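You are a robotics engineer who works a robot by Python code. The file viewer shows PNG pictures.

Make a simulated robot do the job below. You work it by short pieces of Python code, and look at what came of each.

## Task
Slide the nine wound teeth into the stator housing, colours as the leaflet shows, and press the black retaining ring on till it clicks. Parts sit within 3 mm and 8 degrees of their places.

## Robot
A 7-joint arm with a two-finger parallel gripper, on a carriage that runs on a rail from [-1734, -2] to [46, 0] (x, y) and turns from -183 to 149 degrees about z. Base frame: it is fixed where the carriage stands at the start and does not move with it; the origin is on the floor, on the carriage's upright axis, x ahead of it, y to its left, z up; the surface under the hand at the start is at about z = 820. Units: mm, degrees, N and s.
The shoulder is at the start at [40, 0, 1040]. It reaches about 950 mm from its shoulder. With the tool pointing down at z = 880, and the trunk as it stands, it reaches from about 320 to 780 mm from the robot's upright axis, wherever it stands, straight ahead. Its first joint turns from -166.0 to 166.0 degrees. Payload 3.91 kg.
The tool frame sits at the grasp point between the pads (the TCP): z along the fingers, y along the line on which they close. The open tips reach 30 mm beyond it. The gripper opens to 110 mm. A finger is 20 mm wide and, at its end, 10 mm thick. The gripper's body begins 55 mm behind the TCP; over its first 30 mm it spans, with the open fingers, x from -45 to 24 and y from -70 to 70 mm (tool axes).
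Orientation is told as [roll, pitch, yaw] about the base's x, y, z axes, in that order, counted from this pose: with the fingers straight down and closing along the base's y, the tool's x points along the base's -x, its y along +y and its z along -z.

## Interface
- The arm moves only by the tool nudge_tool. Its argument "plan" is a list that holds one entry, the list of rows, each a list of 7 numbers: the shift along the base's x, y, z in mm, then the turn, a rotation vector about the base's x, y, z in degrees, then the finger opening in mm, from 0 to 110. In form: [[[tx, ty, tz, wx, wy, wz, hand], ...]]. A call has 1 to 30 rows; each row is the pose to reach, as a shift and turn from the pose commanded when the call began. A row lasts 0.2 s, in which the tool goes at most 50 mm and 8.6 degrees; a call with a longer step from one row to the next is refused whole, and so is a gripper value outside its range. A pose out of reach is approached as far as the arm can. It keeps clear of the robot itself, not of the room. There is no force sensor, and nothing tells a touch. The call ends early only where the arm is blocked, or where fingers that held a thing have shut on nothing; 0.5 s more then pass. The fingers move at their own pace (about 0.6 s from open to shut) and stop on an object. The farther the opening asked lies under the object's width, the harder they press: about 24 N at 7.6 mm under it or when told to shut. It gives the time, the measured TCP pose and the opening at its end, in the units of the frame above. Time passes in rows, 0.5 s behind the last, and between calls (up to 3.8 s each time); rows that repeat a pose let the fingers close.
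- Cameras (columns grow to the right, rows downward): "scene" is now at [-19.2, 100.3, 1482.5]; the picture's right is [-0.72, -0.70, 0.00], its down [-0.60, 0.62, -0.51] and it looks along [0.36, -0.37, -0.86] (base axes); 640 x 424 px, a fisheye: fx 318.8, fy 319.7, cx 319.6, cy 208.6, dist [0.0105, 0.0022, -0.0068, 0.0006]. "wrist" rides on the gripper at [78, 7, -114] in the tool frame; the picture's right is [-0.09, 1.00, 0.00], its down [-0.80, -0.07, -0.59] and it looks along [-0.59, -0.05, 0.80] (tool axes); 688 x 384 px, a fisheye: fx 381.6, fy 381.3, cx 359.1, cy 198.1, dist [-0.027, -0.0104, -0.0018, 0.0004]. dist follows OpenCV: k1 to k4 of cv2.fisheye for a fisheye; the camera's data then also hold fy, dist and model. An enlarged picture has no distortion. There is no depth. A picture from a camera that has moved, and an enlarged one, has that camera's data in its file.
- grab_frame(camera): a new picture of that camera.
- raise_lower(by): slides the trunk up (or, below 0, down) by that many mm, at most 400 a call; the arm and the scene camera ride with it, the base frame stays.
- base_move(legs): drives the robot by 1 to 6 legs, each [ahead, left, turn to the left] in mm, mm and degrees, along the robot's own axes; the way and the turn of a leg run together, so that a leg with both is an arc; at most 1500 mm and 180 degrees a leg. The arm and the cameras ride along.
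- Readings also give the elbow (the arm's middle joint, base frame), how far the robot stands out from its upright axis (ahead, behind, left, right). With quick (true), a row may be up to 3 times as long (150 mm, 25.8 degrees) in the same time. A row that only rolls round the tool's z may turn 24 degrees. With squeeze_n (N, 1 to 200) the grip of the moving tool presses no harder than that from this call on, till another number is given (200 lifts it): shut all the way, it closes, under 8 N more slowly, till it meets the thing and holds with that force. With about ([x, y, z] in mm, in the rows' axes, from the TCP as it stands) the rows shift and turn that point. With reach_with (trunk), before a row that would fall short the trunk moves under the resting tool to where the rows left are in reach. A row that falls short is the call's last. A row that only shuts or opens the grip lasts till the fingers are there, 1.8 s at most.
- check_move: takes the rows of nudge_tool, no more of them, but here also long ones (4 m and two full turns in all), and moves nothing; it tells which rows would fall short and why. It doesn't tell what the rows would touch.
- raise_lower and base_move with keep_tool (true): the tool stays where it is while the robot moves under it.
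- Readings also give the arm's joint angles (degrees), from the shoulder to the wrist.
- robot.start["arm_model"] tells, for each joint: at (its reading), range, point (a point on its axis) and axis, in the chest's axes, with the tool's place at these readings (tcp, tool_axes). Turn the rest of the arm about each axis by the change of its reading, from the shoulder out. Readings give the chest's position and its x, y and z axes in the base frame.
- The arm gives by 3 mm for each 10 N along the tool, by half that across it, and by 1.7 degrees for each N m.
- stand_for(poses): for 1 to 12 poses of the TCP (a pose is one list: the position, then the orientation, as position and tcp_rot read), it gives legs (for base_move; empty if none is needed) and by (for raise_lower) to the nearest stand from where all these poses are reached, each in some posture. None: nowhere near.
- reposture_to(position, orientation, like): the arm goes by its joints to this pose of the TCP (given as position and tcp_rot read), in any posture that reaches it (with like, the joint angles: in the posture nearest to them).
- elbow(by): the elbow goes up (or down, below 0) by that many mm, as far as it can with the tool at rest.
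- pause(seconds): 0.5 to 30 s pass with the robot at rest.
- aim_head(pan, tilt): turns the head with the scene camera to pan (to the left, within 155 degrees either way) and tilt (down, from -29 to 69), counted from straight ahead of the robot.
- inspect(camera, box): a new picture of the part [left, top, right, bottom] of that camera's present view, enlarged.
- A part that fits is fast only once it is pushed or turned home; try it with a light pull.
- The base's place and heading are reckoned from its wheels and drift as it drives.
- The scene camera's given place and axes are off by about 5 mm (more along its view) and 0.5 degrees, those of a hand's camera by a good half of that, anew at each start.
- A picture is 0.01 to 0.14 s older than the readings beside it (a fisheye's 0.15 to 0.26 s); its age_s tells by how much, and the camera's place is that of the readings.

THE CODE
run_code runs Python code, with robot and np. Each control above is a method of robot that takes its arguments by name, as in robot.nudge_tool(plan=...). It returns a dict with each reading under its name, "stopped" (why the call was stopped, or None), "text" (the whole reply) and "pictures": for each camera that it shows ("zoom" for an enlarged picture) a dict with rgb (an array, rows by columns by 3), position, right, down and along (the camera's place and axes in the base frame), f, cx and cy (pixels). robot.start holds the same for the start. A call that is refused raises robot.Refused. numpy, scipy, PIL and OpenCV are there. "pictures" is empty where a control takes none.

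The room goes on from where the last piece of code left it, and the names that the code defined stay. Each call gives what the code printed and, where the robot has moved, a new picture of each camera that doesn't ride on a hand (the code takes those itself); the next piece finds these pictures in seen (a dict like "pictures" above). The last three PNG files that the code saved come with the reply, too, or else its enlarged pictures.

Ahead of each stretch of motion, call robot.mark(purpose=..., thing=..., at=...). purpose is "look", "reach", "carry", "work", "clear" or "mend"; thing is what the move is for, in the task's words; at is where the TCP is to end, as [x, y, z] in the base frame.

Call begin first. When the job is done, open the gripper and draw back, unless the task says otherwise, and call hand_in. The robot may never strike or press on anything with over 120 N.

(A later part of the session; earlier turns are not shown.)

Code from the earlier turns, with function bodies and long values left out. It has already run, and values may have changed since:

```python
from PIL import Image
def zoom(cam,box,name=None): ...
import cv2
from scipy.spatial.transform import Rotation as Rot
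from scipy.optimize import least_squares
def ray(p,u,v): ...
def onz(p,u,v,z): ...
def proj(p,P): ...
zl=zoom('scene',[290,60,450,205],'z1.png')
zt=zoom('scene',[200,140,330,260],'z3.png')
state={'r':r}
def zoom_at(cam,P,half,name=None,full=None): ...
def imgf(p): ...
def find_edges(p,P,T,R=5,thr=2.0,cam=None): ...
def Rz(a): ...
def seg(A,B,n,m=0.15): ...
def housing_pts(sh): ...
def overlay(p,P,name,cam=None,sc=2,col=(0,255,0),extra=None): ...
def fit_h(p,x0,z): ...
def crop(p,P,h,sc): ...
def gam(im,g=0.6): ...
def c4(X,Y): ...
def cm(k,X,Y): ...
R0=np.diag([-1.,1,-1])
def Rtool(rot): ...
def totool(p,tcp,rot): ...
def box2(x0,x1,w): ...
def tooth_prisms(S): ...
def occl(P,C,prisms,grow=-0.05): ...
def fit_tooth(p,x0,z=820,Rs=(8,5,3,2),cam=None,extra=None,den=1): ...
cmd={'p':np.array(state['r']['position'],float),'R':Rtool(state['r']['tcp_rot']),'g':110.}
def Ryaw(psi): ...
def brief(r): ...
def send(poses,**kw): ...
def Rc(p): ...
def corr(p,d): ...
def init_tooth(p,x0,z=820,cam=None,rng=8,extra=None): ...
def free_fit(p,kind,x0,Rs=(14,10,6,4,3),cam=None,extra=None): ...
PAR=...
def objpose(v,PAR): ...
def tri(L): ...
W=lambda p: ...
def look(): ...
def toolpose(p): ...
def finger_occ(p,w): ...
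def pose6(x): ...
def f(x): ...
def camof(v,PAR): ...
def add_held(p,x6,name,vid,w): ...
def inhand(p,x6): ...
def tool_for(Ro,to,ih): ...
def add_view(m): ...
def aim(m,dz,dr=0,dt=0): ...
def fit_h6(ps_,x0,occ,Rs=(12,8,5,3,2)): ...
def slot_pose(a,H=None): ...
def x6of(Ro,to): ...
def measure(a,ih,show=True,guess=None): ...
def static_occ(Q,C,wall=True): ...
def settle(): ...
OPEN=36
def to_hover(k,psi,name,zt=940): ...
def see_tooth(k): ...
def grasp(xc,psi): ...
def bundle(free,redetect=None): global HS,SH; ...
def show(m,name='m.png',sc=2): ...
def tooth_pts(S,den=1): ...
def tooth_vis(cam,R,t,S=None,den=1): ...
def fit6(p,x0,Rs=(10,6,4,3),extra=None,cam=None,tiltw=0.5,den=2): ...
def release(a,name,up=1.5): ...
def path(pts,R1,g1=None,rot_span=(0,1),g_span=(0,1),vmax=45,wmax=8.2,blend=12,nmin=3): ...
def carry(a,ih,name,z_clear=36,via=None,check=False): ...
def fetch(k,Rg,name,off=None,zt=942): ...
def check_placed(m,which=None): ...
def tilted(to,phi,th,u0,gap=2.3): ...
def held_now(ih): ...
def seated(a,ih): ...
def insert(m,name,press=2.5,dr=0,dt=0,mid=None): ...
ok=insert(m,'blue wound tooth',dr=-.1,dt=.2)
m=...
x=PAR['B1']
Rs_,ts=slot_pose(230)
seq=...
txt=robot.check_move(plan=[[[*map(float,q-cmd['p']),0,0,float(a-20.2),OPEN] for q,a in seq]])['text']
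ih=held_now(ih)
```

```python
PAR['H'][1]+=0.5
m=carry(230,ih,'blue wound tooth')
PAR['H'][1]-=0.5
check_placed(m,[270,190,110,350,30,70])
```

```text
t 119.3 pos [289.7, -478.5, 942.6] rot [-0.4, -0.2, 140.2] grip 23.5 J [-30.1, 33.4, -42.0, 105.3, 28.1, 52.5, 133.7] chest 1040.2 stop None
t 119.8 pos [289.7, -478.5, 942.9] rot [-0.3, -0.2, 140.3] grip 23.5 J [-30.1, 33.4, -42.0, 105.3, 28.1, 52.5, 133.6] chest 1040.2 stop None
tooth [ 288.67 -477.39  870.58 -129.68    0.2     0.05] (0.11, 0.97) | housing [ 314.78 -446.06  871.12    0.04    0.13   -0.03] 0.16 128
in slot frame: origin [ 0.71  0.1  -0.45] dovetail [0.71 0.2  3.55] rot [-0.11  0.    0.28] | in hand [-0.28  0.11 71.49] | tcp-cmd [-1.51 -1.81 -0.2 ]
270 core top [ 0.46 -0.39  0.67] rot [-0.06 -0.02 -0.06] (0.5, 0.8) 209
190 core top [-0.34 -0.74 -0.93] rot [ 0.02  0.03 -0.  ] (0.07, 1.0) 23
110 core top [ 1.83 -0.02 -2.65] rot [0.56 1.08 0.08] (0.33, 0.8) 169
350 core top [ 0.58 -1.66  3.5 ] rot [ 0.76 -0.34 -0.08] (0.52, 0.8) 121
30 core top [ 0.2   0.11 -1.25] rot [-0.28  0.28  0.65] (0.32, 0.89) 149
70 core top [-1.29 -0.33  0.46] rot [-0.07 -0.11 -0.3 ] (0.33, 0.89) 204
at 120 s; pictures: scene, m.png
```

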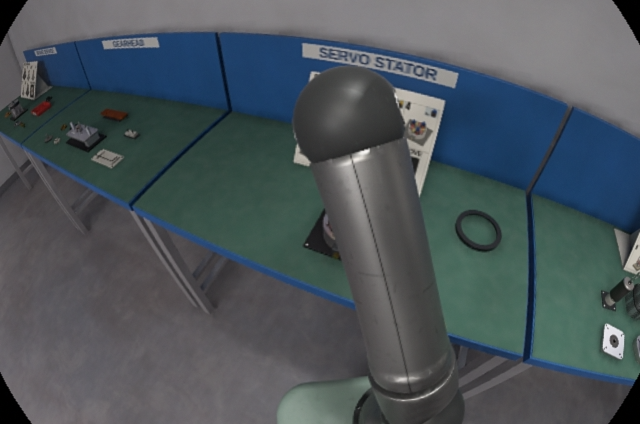

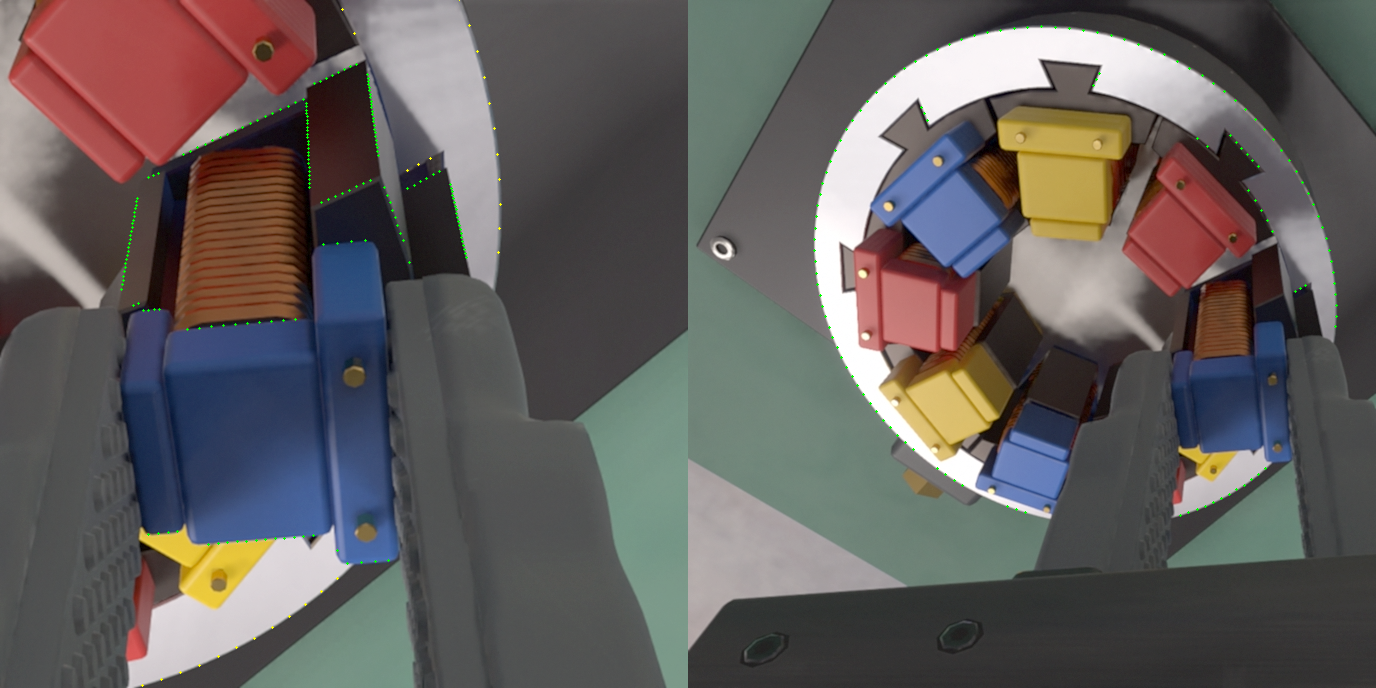

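```python
m_last=m
ok=insert(m,'blue wound tooth',dr=-.15,dt=-.1)
if ok:
    release(230,'blue wound tooth',up=2);m=seated(230,m['ih'])
else: m=measure(230,m['ih'])
rg=zoom_at('scene',[-35,-605,825],32);Image.fromarray(gam(cv2.resize(rg['rgb'],None,fx=2,fy=2,interpolation=cv2.INTER_CUBIC),.55)).save('z1.png')
```

```text
t 121.1 pos [290.5, -476.4, 933.8] rot [-0.4, -0.3, 139.8] grip 23.5 J [-30.0, 34.1, -41.6, 105.7, 28.8, 51.6, 133.7] chest 1040.2 stop None
held back -0.33
t 122.2 pos [290.7, -477.4, 905.0] rot [-0.5, -0.2, 139.6] grip 23.5 J [-28.4, 36.7, -39.6, 106.7, 31.2, 48.2, 131.9] chest 1040.3 stop None
press 2.27
t 122.9 pos [290.7, -477.5, 904.9] rot [-0.5, -0.2, 139.6] grip 35.8 J [-28.5, 36.6, -39.6, 106.8, 31.1, 48.1, 132.0] chest 1040.2 stop None
tooth [ 290.89 -477.29  833.87 -130.12   -0.29    0.  ] (0.35, 0.94) | housing [ 316.05 -446.57  871.31    0.17    0.16   -0.14] 0.33 131
in slot frame: origin [ -0.23   0.35 -37.29] dovetail [ -0.26   0.25 -33.16] rot [ 0.18 -0.43 -0.29] | in hand [-0.14  0.19 71.24] | tcp-cmd [ 0.33 -2.22  0.8 ]
at 123 s; pictures: scene, m.png, z1.png
```

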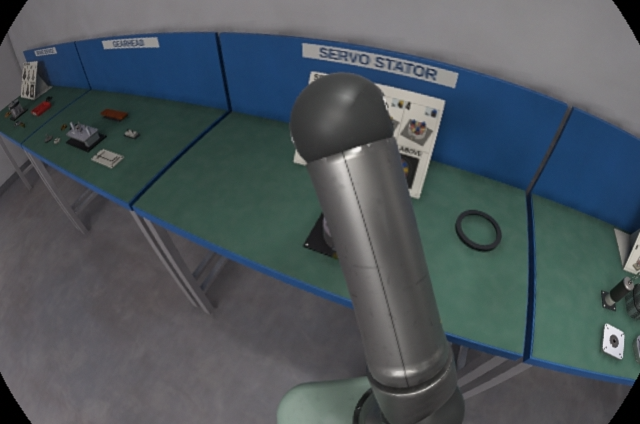

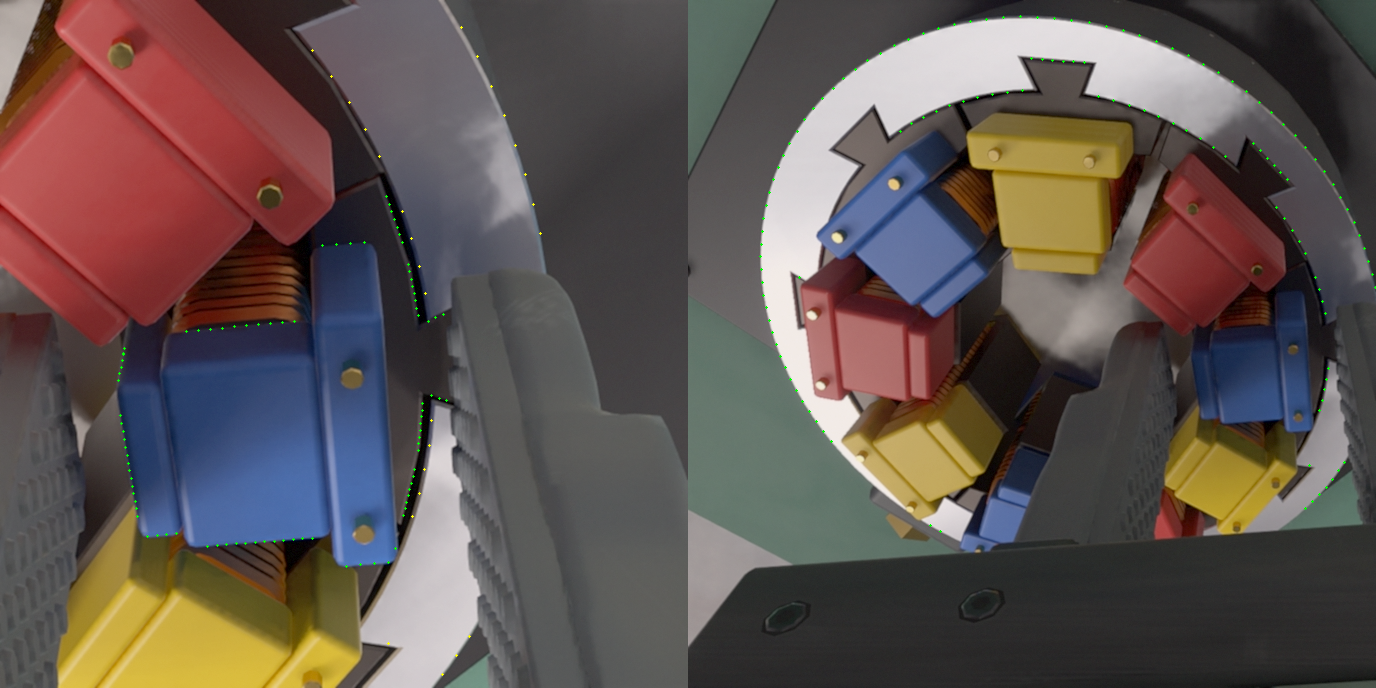

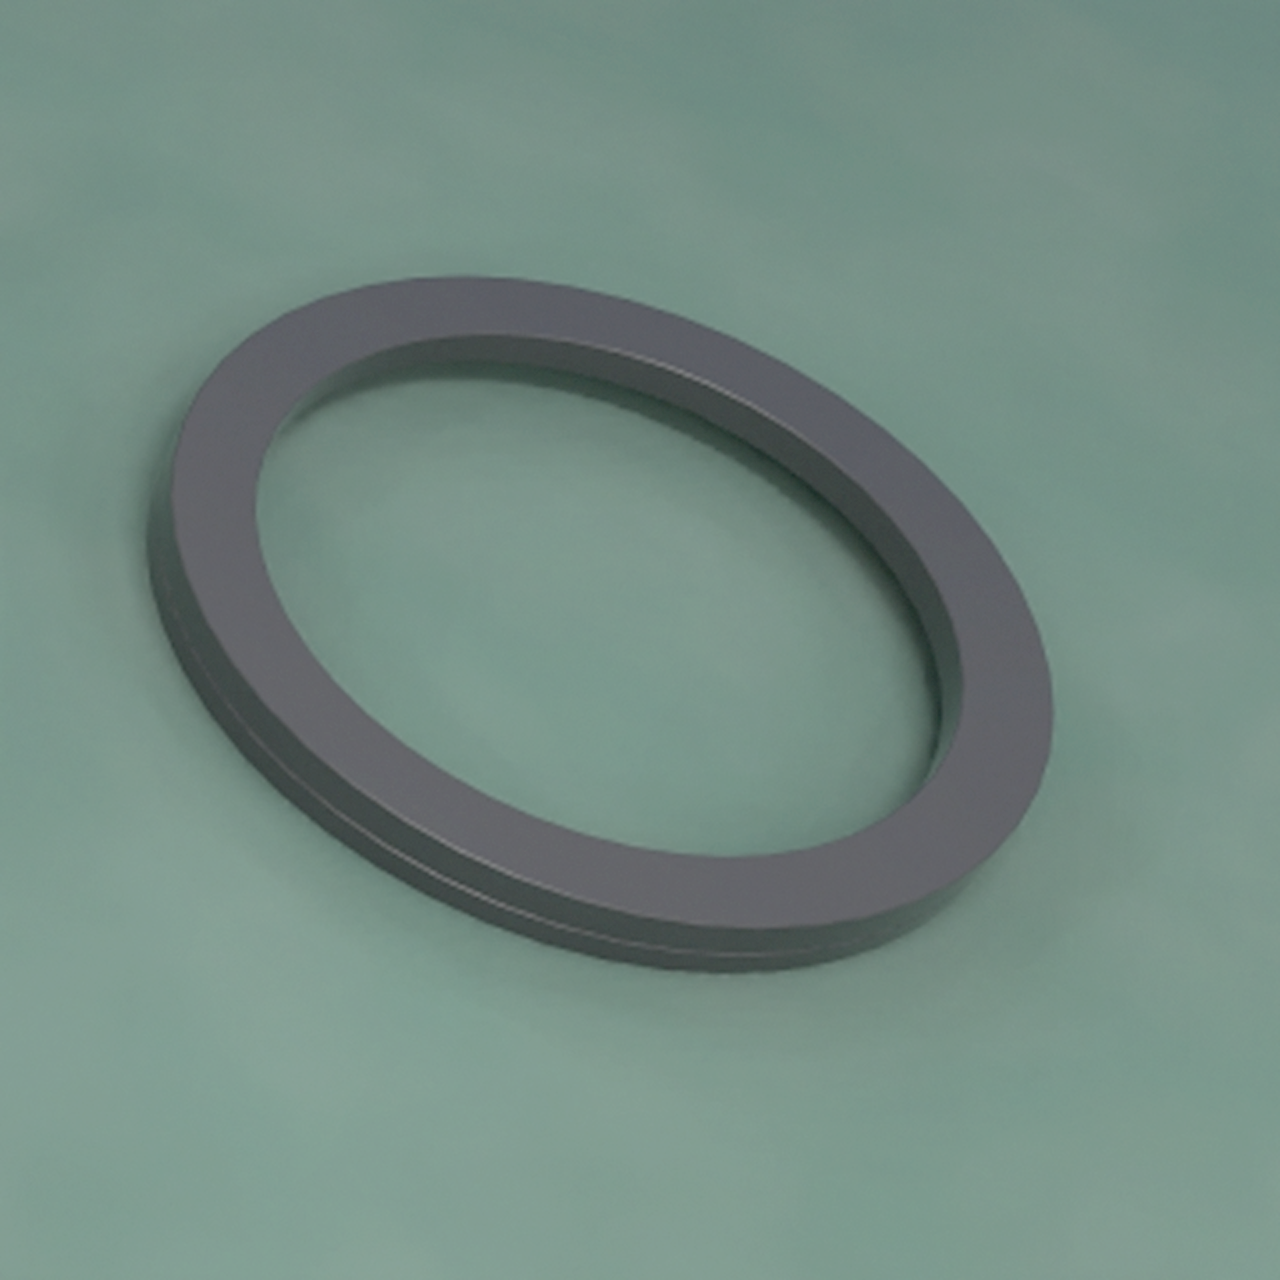

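```python
def circ(r,z,a0=0,a1=360,st=3):
    th=np.radians(np.arange(a0,a1,st));return np.stack([r*np.cos(th),r*np.sin(th),0*th+z],1),np.stack([-np.sin(th),np.cos(th),0*th],1)
cs=corr(rg,PAR['cs']);c0=np.mean([onz(cs,q[0]/2,q[1]/2,834) for q in((172,490),(1053,715),(460,275),(760,928))],0);az=np.degrees(np.arctan2(*(cs['position']-c0)[1::-1]));print(c0,az)
def rp(x):
    L=[circ(x[2],x[4]),circ(x[3],x[4]),circ(x[2],0,az-70,az+70),circ(x[3],x[5],az+130,az+230)]
    return np.vstack([l[0] for l in L])+[x[0],x[1],819.5],np.vstack([l[1] for l in L])
x=np.array([c0[0],c0[1],73,57,14,6.])
for R_ in(10,6,4,3,2):
    P,T=rp(x);ok,tg,n,st=find_edges(rg,P,T,R_,cam=cs,thr=1)
    s=least_squares(lambda x:((proj(cs,rp(x)[0][ok])-tg[ok])*n[ok]).sum(1),x,loss='soft_l1',f_scale=.5);x=s.x
print(x,np.median(abs(s.fun)));RX=x
Image.fromarray(gam(overlay(rg,rp(x)[0],None,cam=cs),.55)).save('z1.png')
Image.fromarray(np.hstack([cv2.resize(zl['rgb'][340:520,20:320],None,fx=3,fy=3,interpolation=cv2.INTER_CUBIC),cv2.resize(zt['rgb'][0:180,480:640],None,fx=3,fy=3,interpolation=cv2.INTER_CUBIC)])).save('z2.png')
```

```text
[ -33.25 -598.15  834.  ] 72.36732757087495
[ -33.5  -601.39   72.43   57.93   13.47    0.34] 0.20616323506537307
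at 123 s; pictures: z1.png, z2.png
```

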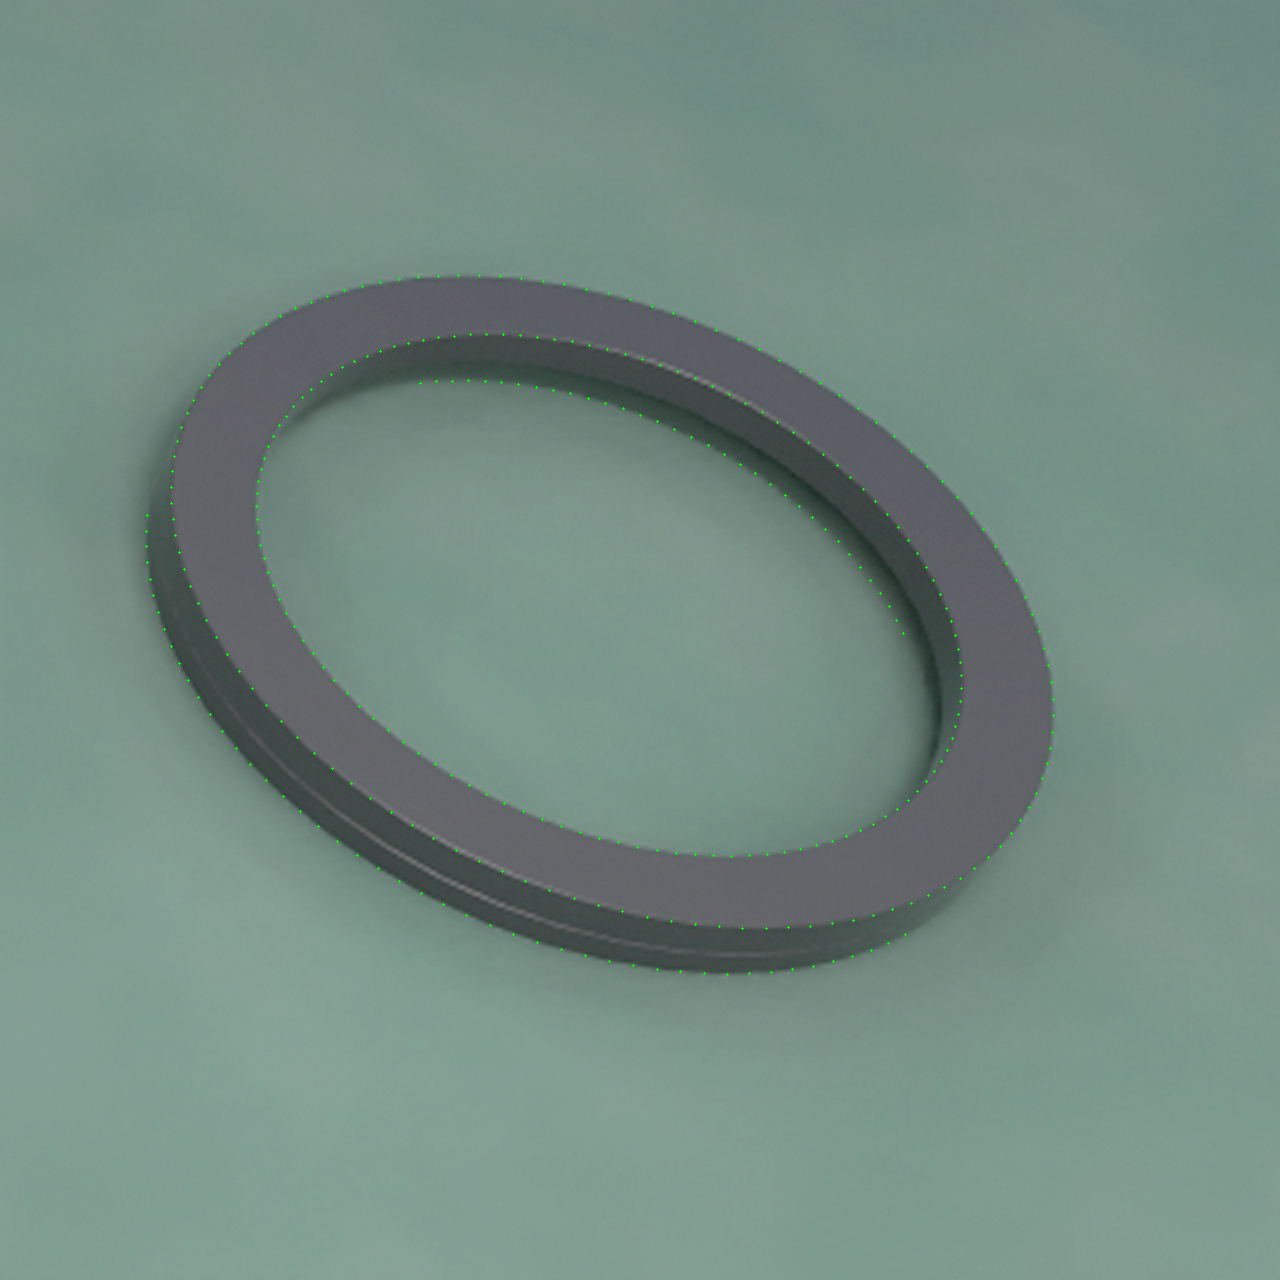

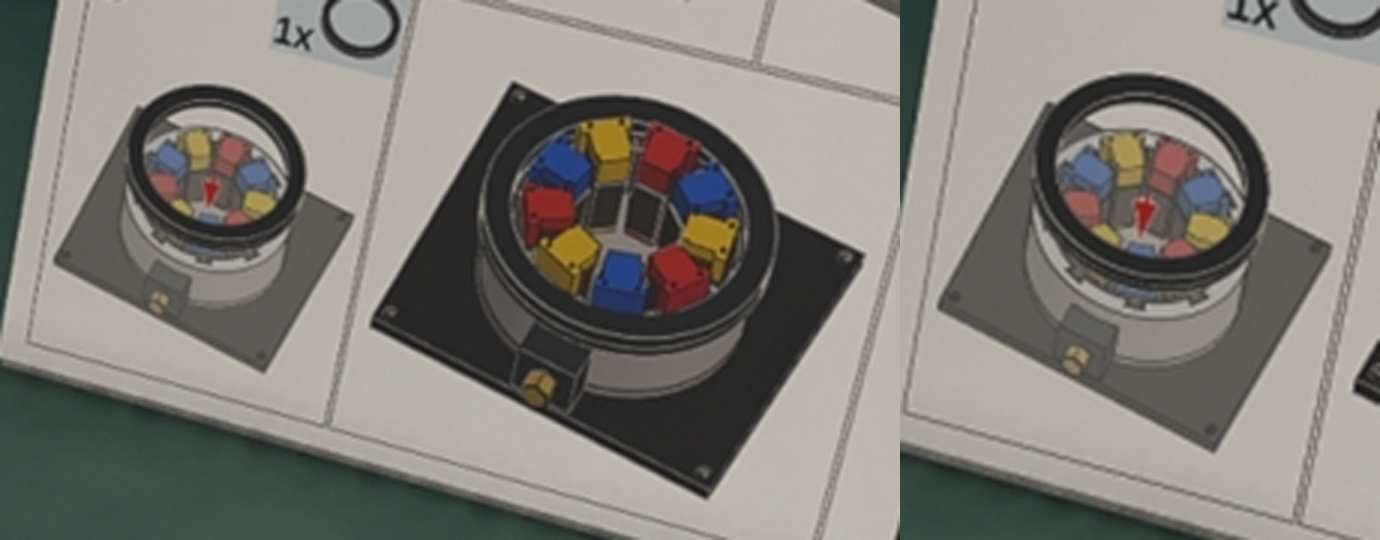

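```python
tgt=np.array([RX[0],RX[1]+64.7,877.]);Rg=Ryaw(180)
robot.mark(purpose='reach',thing='black retaining ring',at=[float(tgt[0]),float(tgt[1]),858.])
ps=path([[*cmd['p'][:2],945],[170,-505,940],[*tgt[:2],905],tgt],Rg,32,rot_span=(.08,.9),g_span=(.2,.6),blend=9)
send(ps,check=True);send(ps);settle()
full=look();Image.fromarray(gam(cv2.resize(full['rgb'],None,fx=2,fy=2),.7)).save('w.png')
rw=zoom_at('wrist',[RX[0],RX[1],828],150,None,full)
x=RX.copy();x[5]=5.5;az=np.degrees(np.arctan2(*(rw['position']-c0)[1::-1]))
Image.fromarray(gam(overlay(rw,rp(x)[0],None,cam=W(rw)),.55)).save('z1.png')
```

```text
14 every row is in reach
t 126.1 pos [-33.1, -537.3, 878.9] rot [-0.1, -0.1, -179.9] grip 32.7 J [16.8, 38.6, -30.3, 104.3, 26.7, 44.5, 57.8] chest 1040.2 stop None
t 126.6 pos [-33.1, -537.2, 879.0] rot [-0.1, -0.1, -179.9] grip 32.7 J [16.8, 38.6, -30.3, 104.3, 26.7, 44.5, 57.8] chest 1040.2 stop None
at 127 s; pictures: scene, w.png, z1.png
```

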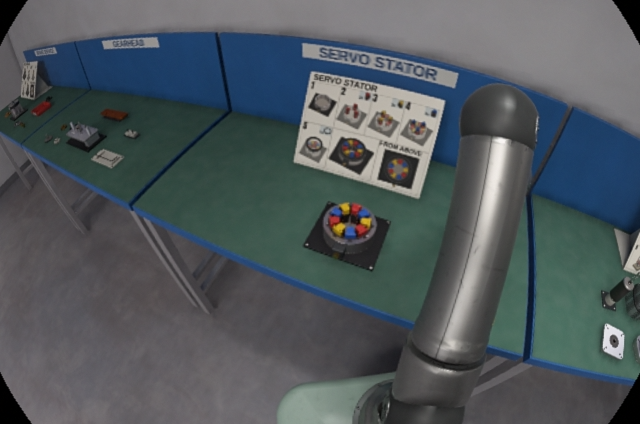

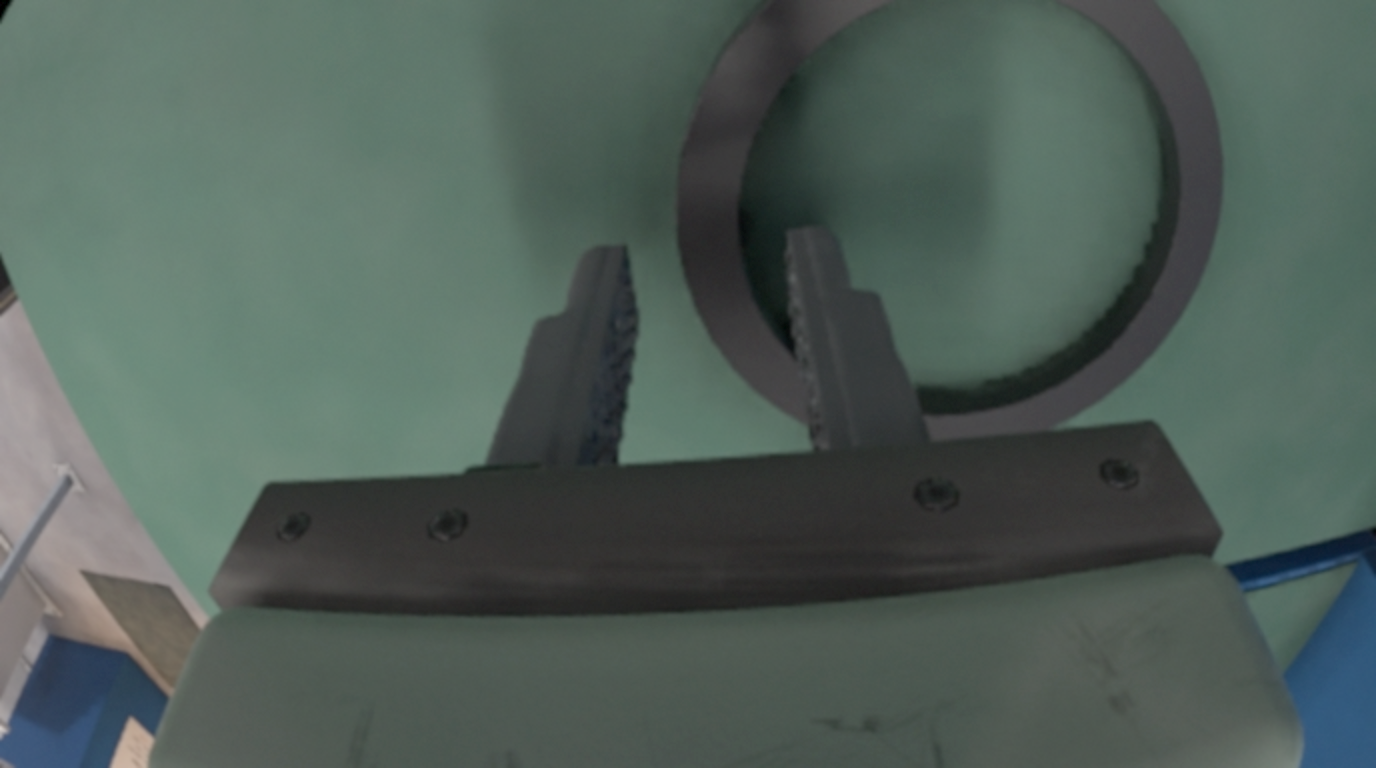

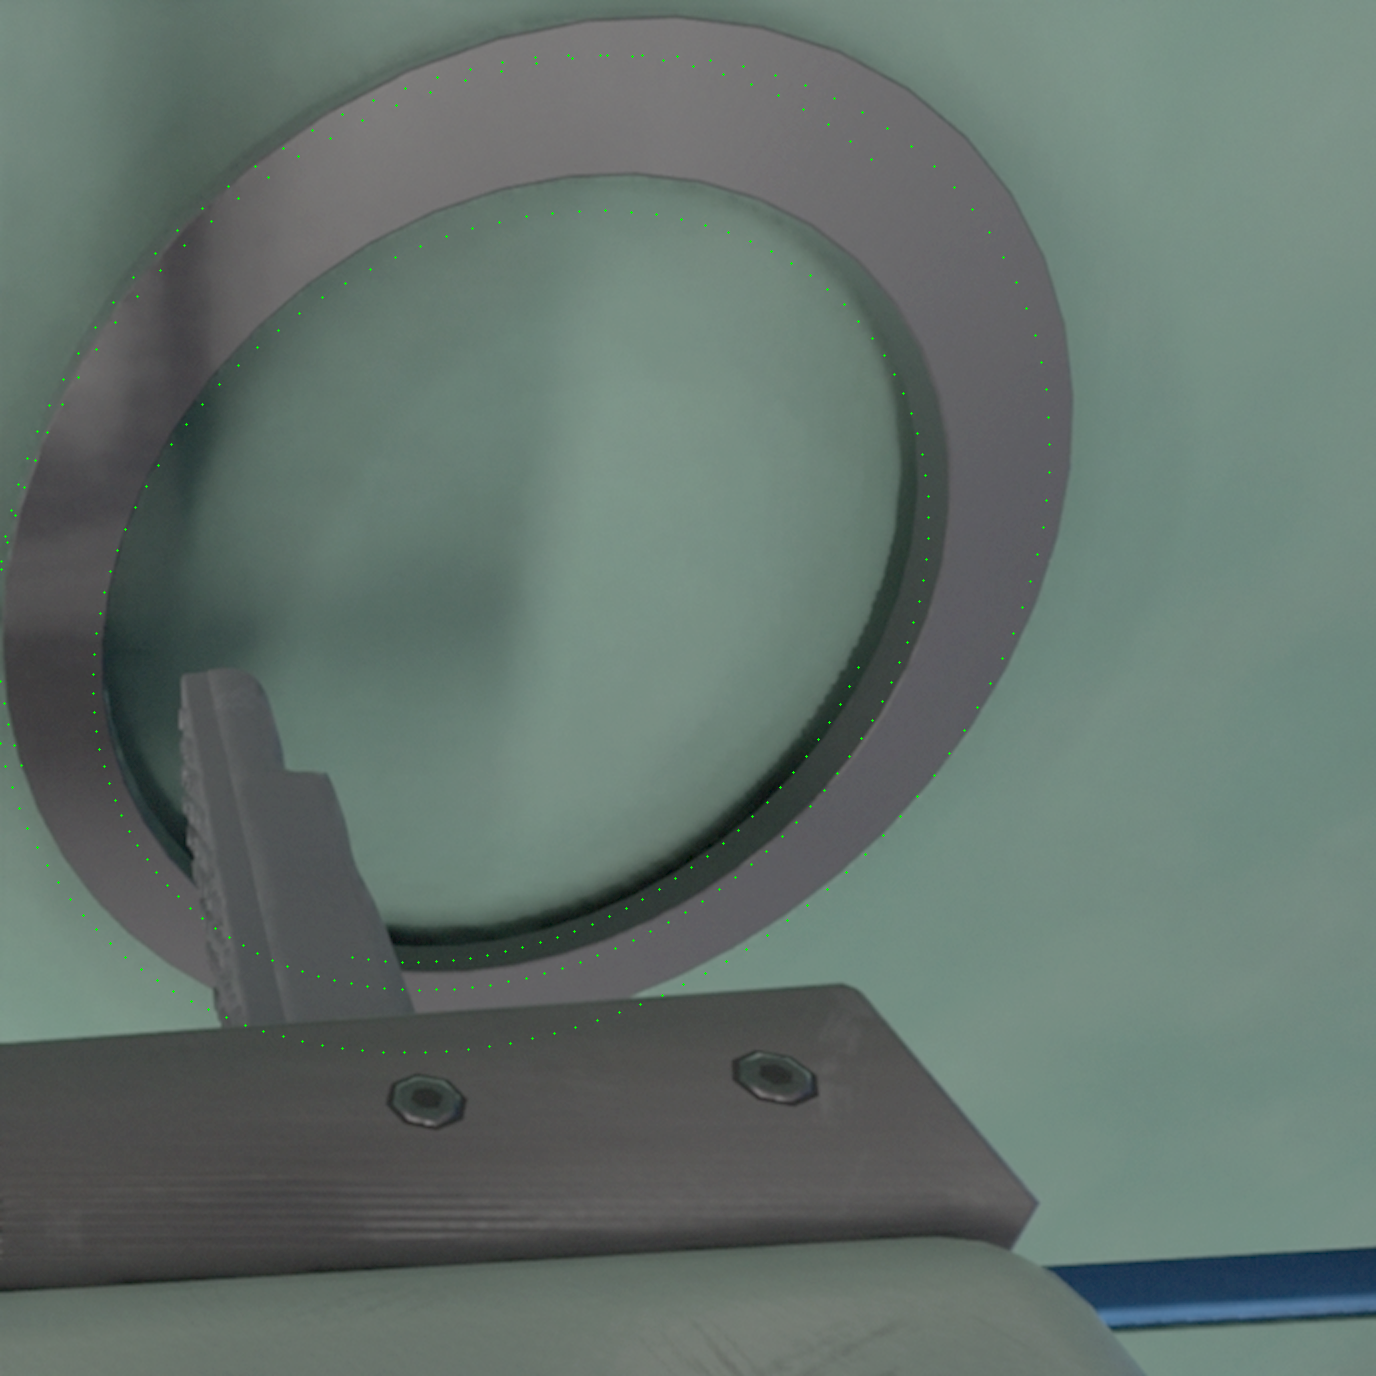

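```python
def ring_pts(Ro_,Ri_):
    L=[circ(Ro_,0,st=2),circ(Ri_,0,st=2)];return np.vstack([l[0] for l in L]),np.vstack([l[1] for l in L])
RR_=[72.43,57.93]
def rpose(x): return Rot.from_rotvec([x[3],x[4],0],degrees=True).as_matrix(),np.array(x[:3])
def fit_ring(p,x0,occ=None,Rs=(22,14,8,5,3,2),tw=1,cam=None,freeRi=False):
    cam=cam or W(p);x=np.r_[x0[:5],RR_[1]];xi=x.copy()
    for R_ in Rs:
        P0,T_=ring_pts(RR_[0],x[5]);R,t=rpose(x);ok,tg,n,st=find_edges(p,P0@R.T+t,T_@R.T,R_,cam=cam,thr=1)
        if occ: ok&=~occ(P0@R.T+t)
        def f(x):
            R,t=rpose(x);e=((proj(cam,ring_pts(RR_[0],x[5])[0][ok]@R.T+t)-tg[ok])*n[ok]).sum(1);c=max(R_/4,.7)
            return np.r_[np.sign(e)*c*np.sqrt(np.log1p((e/c)**2)),(x[3:5]-xi[3:5])*tw,(x[5]-xi[5])*(0 if freeRi and R_<6 else 1000)]
        s=least_squares(f,x);x=s.x
    R,t=rpose(x);return x,(round(float(np.median(abs(s.fun))),2),int(ok.sum())),ring_pts(RR_[0],x[5])[0][ok]@R.T+t
xr,e,P=fit_ring(rw,[RX[0]+3,RX[1]-1.5,833.5,0,0],finger_occ(rw,32.7),freeRi=True,tw=5);print(xr,e)
R,t=toolpose(rw);rc=cmd['p']+cmd['R']@R.T@(xr[:3]-t);print('by command',rc,'tcp-cmd',t-cmd['p'])
Image.fromarray(gam(overlay(rw,P,None,cam=W(rw),sc=1),.55)).save('z1.png')
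zz=zoom_at('scene',PAR['H'][:3],32);Image.fromarray(gam(cv2.resize(zz['rgb'],None,fx=2,fy=2,interpolation=cv2.INTER_CUBIC),.7)).save('z2.png')
```

```text
[ -30.15 -603.16  832.45   -0.03   -0.12   58.16] (0.24, 289)
by command [ -31.66 -601.22  832.24] tcp-cmd [ 1.46 -1.93  0.2 ]
at 127 s; pictures: z1.png, z2.png
```

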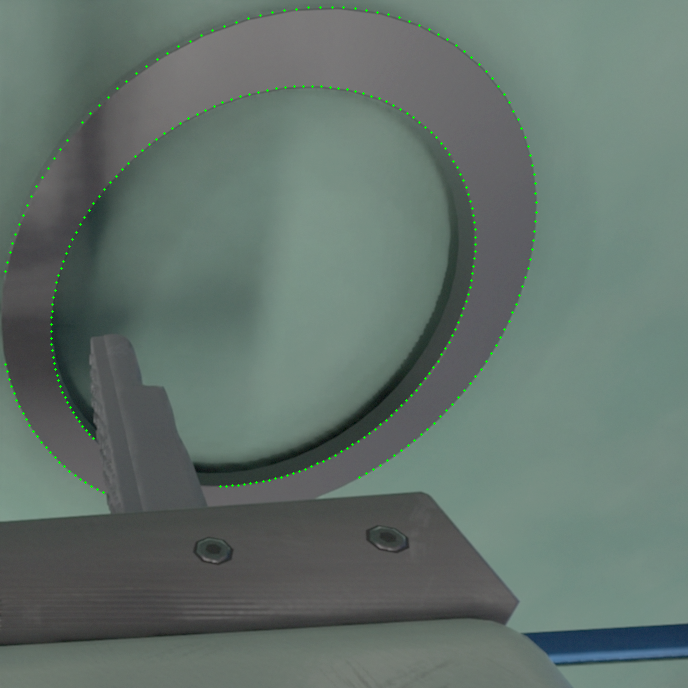

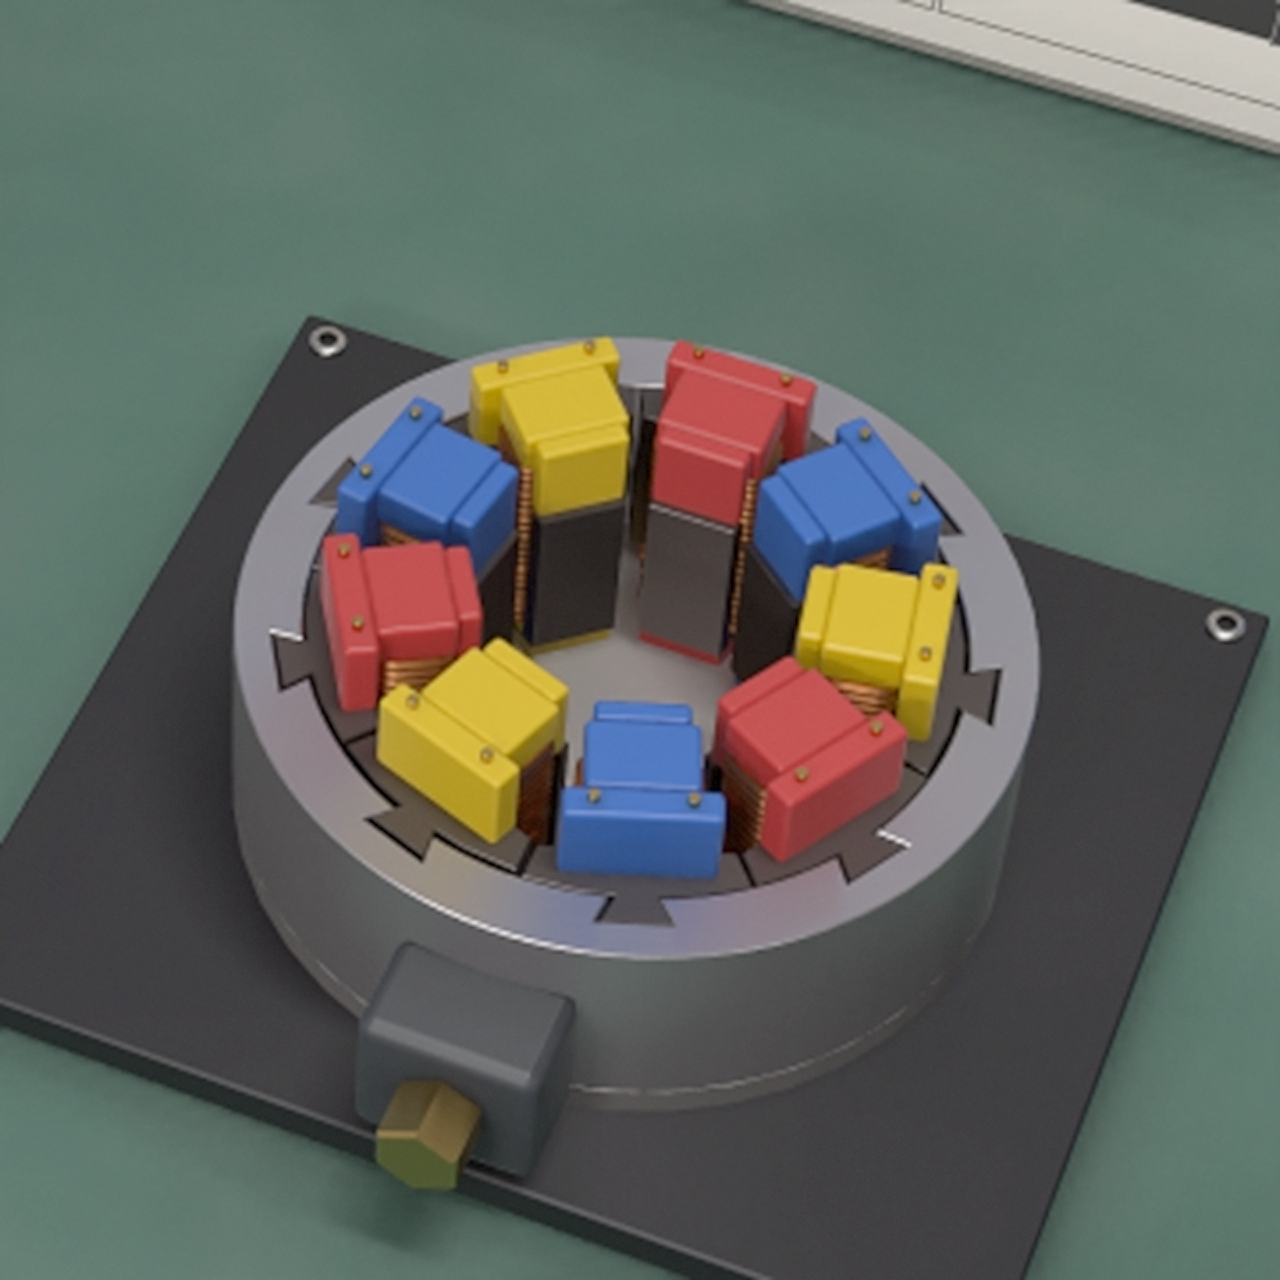

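```python
RR_=[72.35,58.09]
G=rc+[0,64.8,24.6];Rg=Ryaw(180)
send(path([G],Rg,vmax=12));r=send([(G,Rg,0)])
def ring_held(ihr,name='z1.png',Rs=(22,14,8,5,3,2)):
    full=look();R,t=toolpose(full);c=t+R@ihr[1];nz=R@ihr[0];p=zoom_at('wrist',c,160,None,full)
    xr,e,P=fit_ring(p,np.r_[c,np.degrees([-nz[1],nz[0]])],finger_occ(p,state['r']['grip_width']),tw=.05,Rs=Rs)
    Rr,tr=rpose(xr);out=(R.T@Rr[:,2],R.T@(tr-t));print('ring',xr,e,'in hand',np.degrees(out[0][:2]),out[1])
    Image.fromarray(gam(overlay(p,P,None,cam=W(p),sc=1),.55)).save(name);return out,p,xr
ihr,p,xr=ring_held((np.array([0,0,-1.]),Rg.T@(rc-G)))
assert 13<r['grip_width']<16.5
robot.mark(purpose='carry',thing='black retaining ring',at=[315.7,-387.,920.])
r=send(path([G+[0,0,25],G+[25,12,60]],Rg,vmax=22,blend=6))
ihr,p,xr=ring_held(ihr,'z2.png')
```

```text
t 127.7 pos [-31.4, -536.8, 858.3] rot [-0.1, -0.1, -179.9] grip 32.7 J [17.6, 40.5, -29.0, 104.8, 28.0, 42.1, 56.8] chest 1040.2 stop None
t 128.3 pos [-33.5, -538.3, 857.5] rot [-0.1, 0.0, -179.9] grip 13.9 J [17.7, 40.5, -29.0, 104.7, 28.0, 42.2, 56.8] chest 1040.2 stop None
ring [ -30.84 -602.29  833.89    0.06   -0.04   58.09] (0.28, 216) in hand [-0.05 -0.05] [ 0.85 64.4  24.23]
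t 129.8 pos [-7.4, -523.8, 917.7] rot [-0.2, -0.1, -179.8] grip 13.9 J [11.6, 32.9, -32.8, 106.7, 23.6, 47.4, 62.3] chest 1040.2 stop None
ring [  -6.44 -590.36  893.69    0.12   -0.68   58.09] (0.3, 215) in hand [-0.61 -0.06] [ 0.46 64.54 24.24]
at 130 s; pictures: scene, z1.png, z2.png
```

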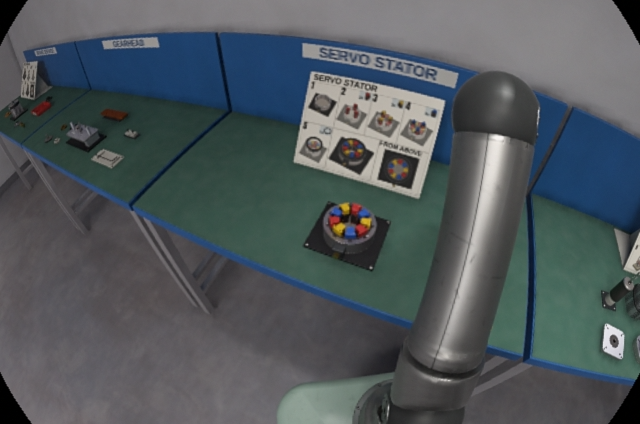

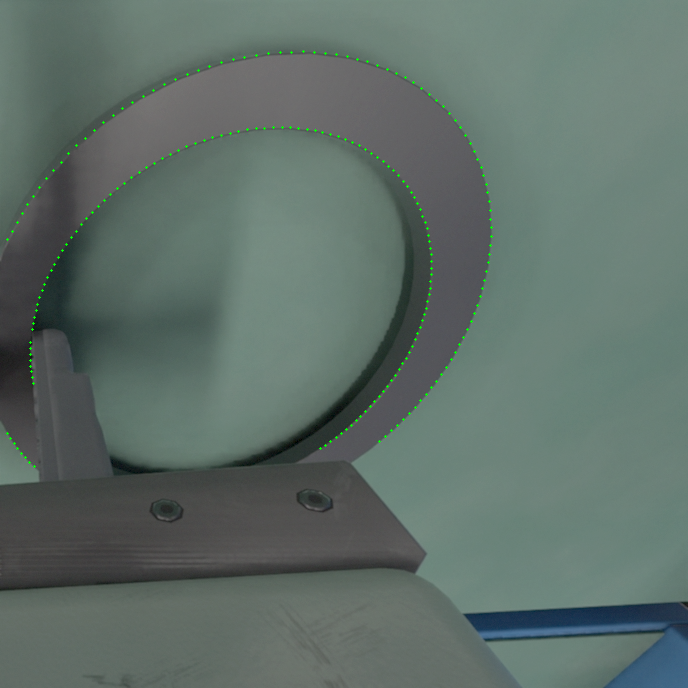

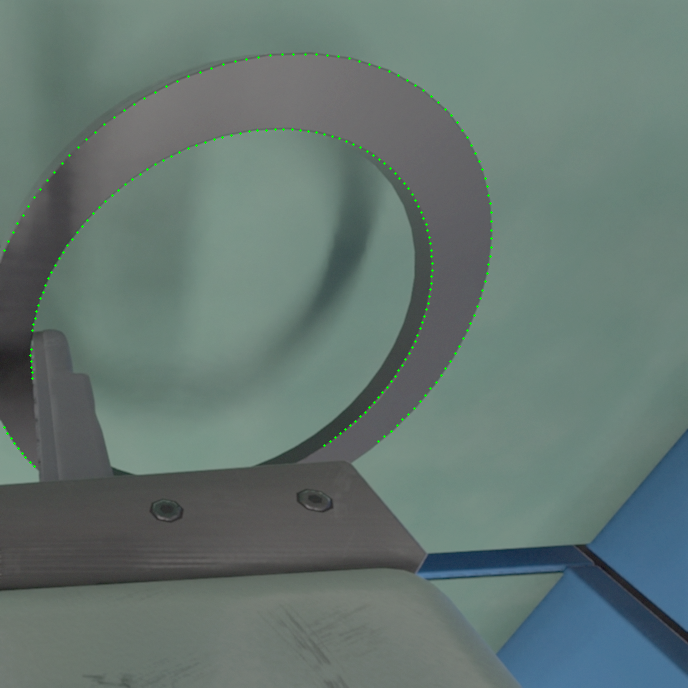

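```python
Rr,tr=rpose(xr);az=np.degrees(np.arctan2(*(p['position']-tr)[1::-1]));tp=np.array([8.])
for R_ in(5,3):
    P,T=circ(RR_[1],-tp[0],az+190,az+250,2);ok,tg,n,st=find_edges(p,P@Rr.T+tr,T@Rr.T,R_,cam=W(p))
    tp=least_squares(lambda x:((proj(W(p),circ(RR_[1],-x[0],az+190,az+250,2)[0][ok]@Rr.T+tr)-tg[ok])*n[ok]).sum(1),tp,loss='soft_l1').x
TP=tp[0];print('plate',TP)
AL=8.0
def ring_target(H6,dz,dy=-.35):
    Rh,th=pose6(H6);Rt=Rh@Rz(-H6[3])@Rot.from_euler('x',AL,degrees=True).as_matrix()
    return Rt,th+Rh@Rz(-H6[3])@[0,-68+dy,dz]-Rt@[0,-68,-TP]
def ring_ih(ihr):
    z=ihr[0];x=np.array([1.,0,0]);x-=z*(x@z);x/=np.linalg.norm(x);return np.stack([x,np.cross(z,x),z],1),ihr[1]
Rt,tt=ring_target(np.r_[PAR['H']+[0,.5,0,0],0,0],8.5);R1_,p1=tool_for(Rt,tt,ring_ih(ihr));print(p1,Rot.from_matrix(R1_@R0).as_euler('xyz',degrees=True))
ps=path([[110,-465,p1[2]+30],p1+[0,0,32],p1],R1_,rot_span=(.3,.88),blend=8,vmax=36)
send(ps);settle()
ihr,p,xr=ring_held(ihr,'z1.png')
Image.fromarray(gam(cv2.resize(p['rgb'],None,fx=2,fy=2,interpolation=cv2.INTER_CUBIC),.6)).save('z2.png')
```

```text
plate 7.316037361926251
[ 315.5  -386.88  929.46] [  -8.06   -0.6  -179.92]
t 133.3 pos [316.7, -386.3, 928.5] rot [-8.0, -0.5, 179.9] grip 13.9 J [-27.6, 26.1, -27.6, 114.0, 19.8, 51.6, 107.1] chest 1040.2 stop None
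t 133.8 pos [316.7, -386.5, 928.6] rot [-8.0, -0.5, 179.9] grip 13.9 J [-27.6, 26.1, -27.6, 114.0, 19.8, 51.6, 107.1] chest 1040.2 stop None
ring [ 315.15 -448.83  896.8     7.87    0.09   58.09] (0.34, 214) in hand [-0.48 -0.19] [ 0.26 64.48 24.44]
at 134 s; pictures: scene, z1.png, z2.png
```

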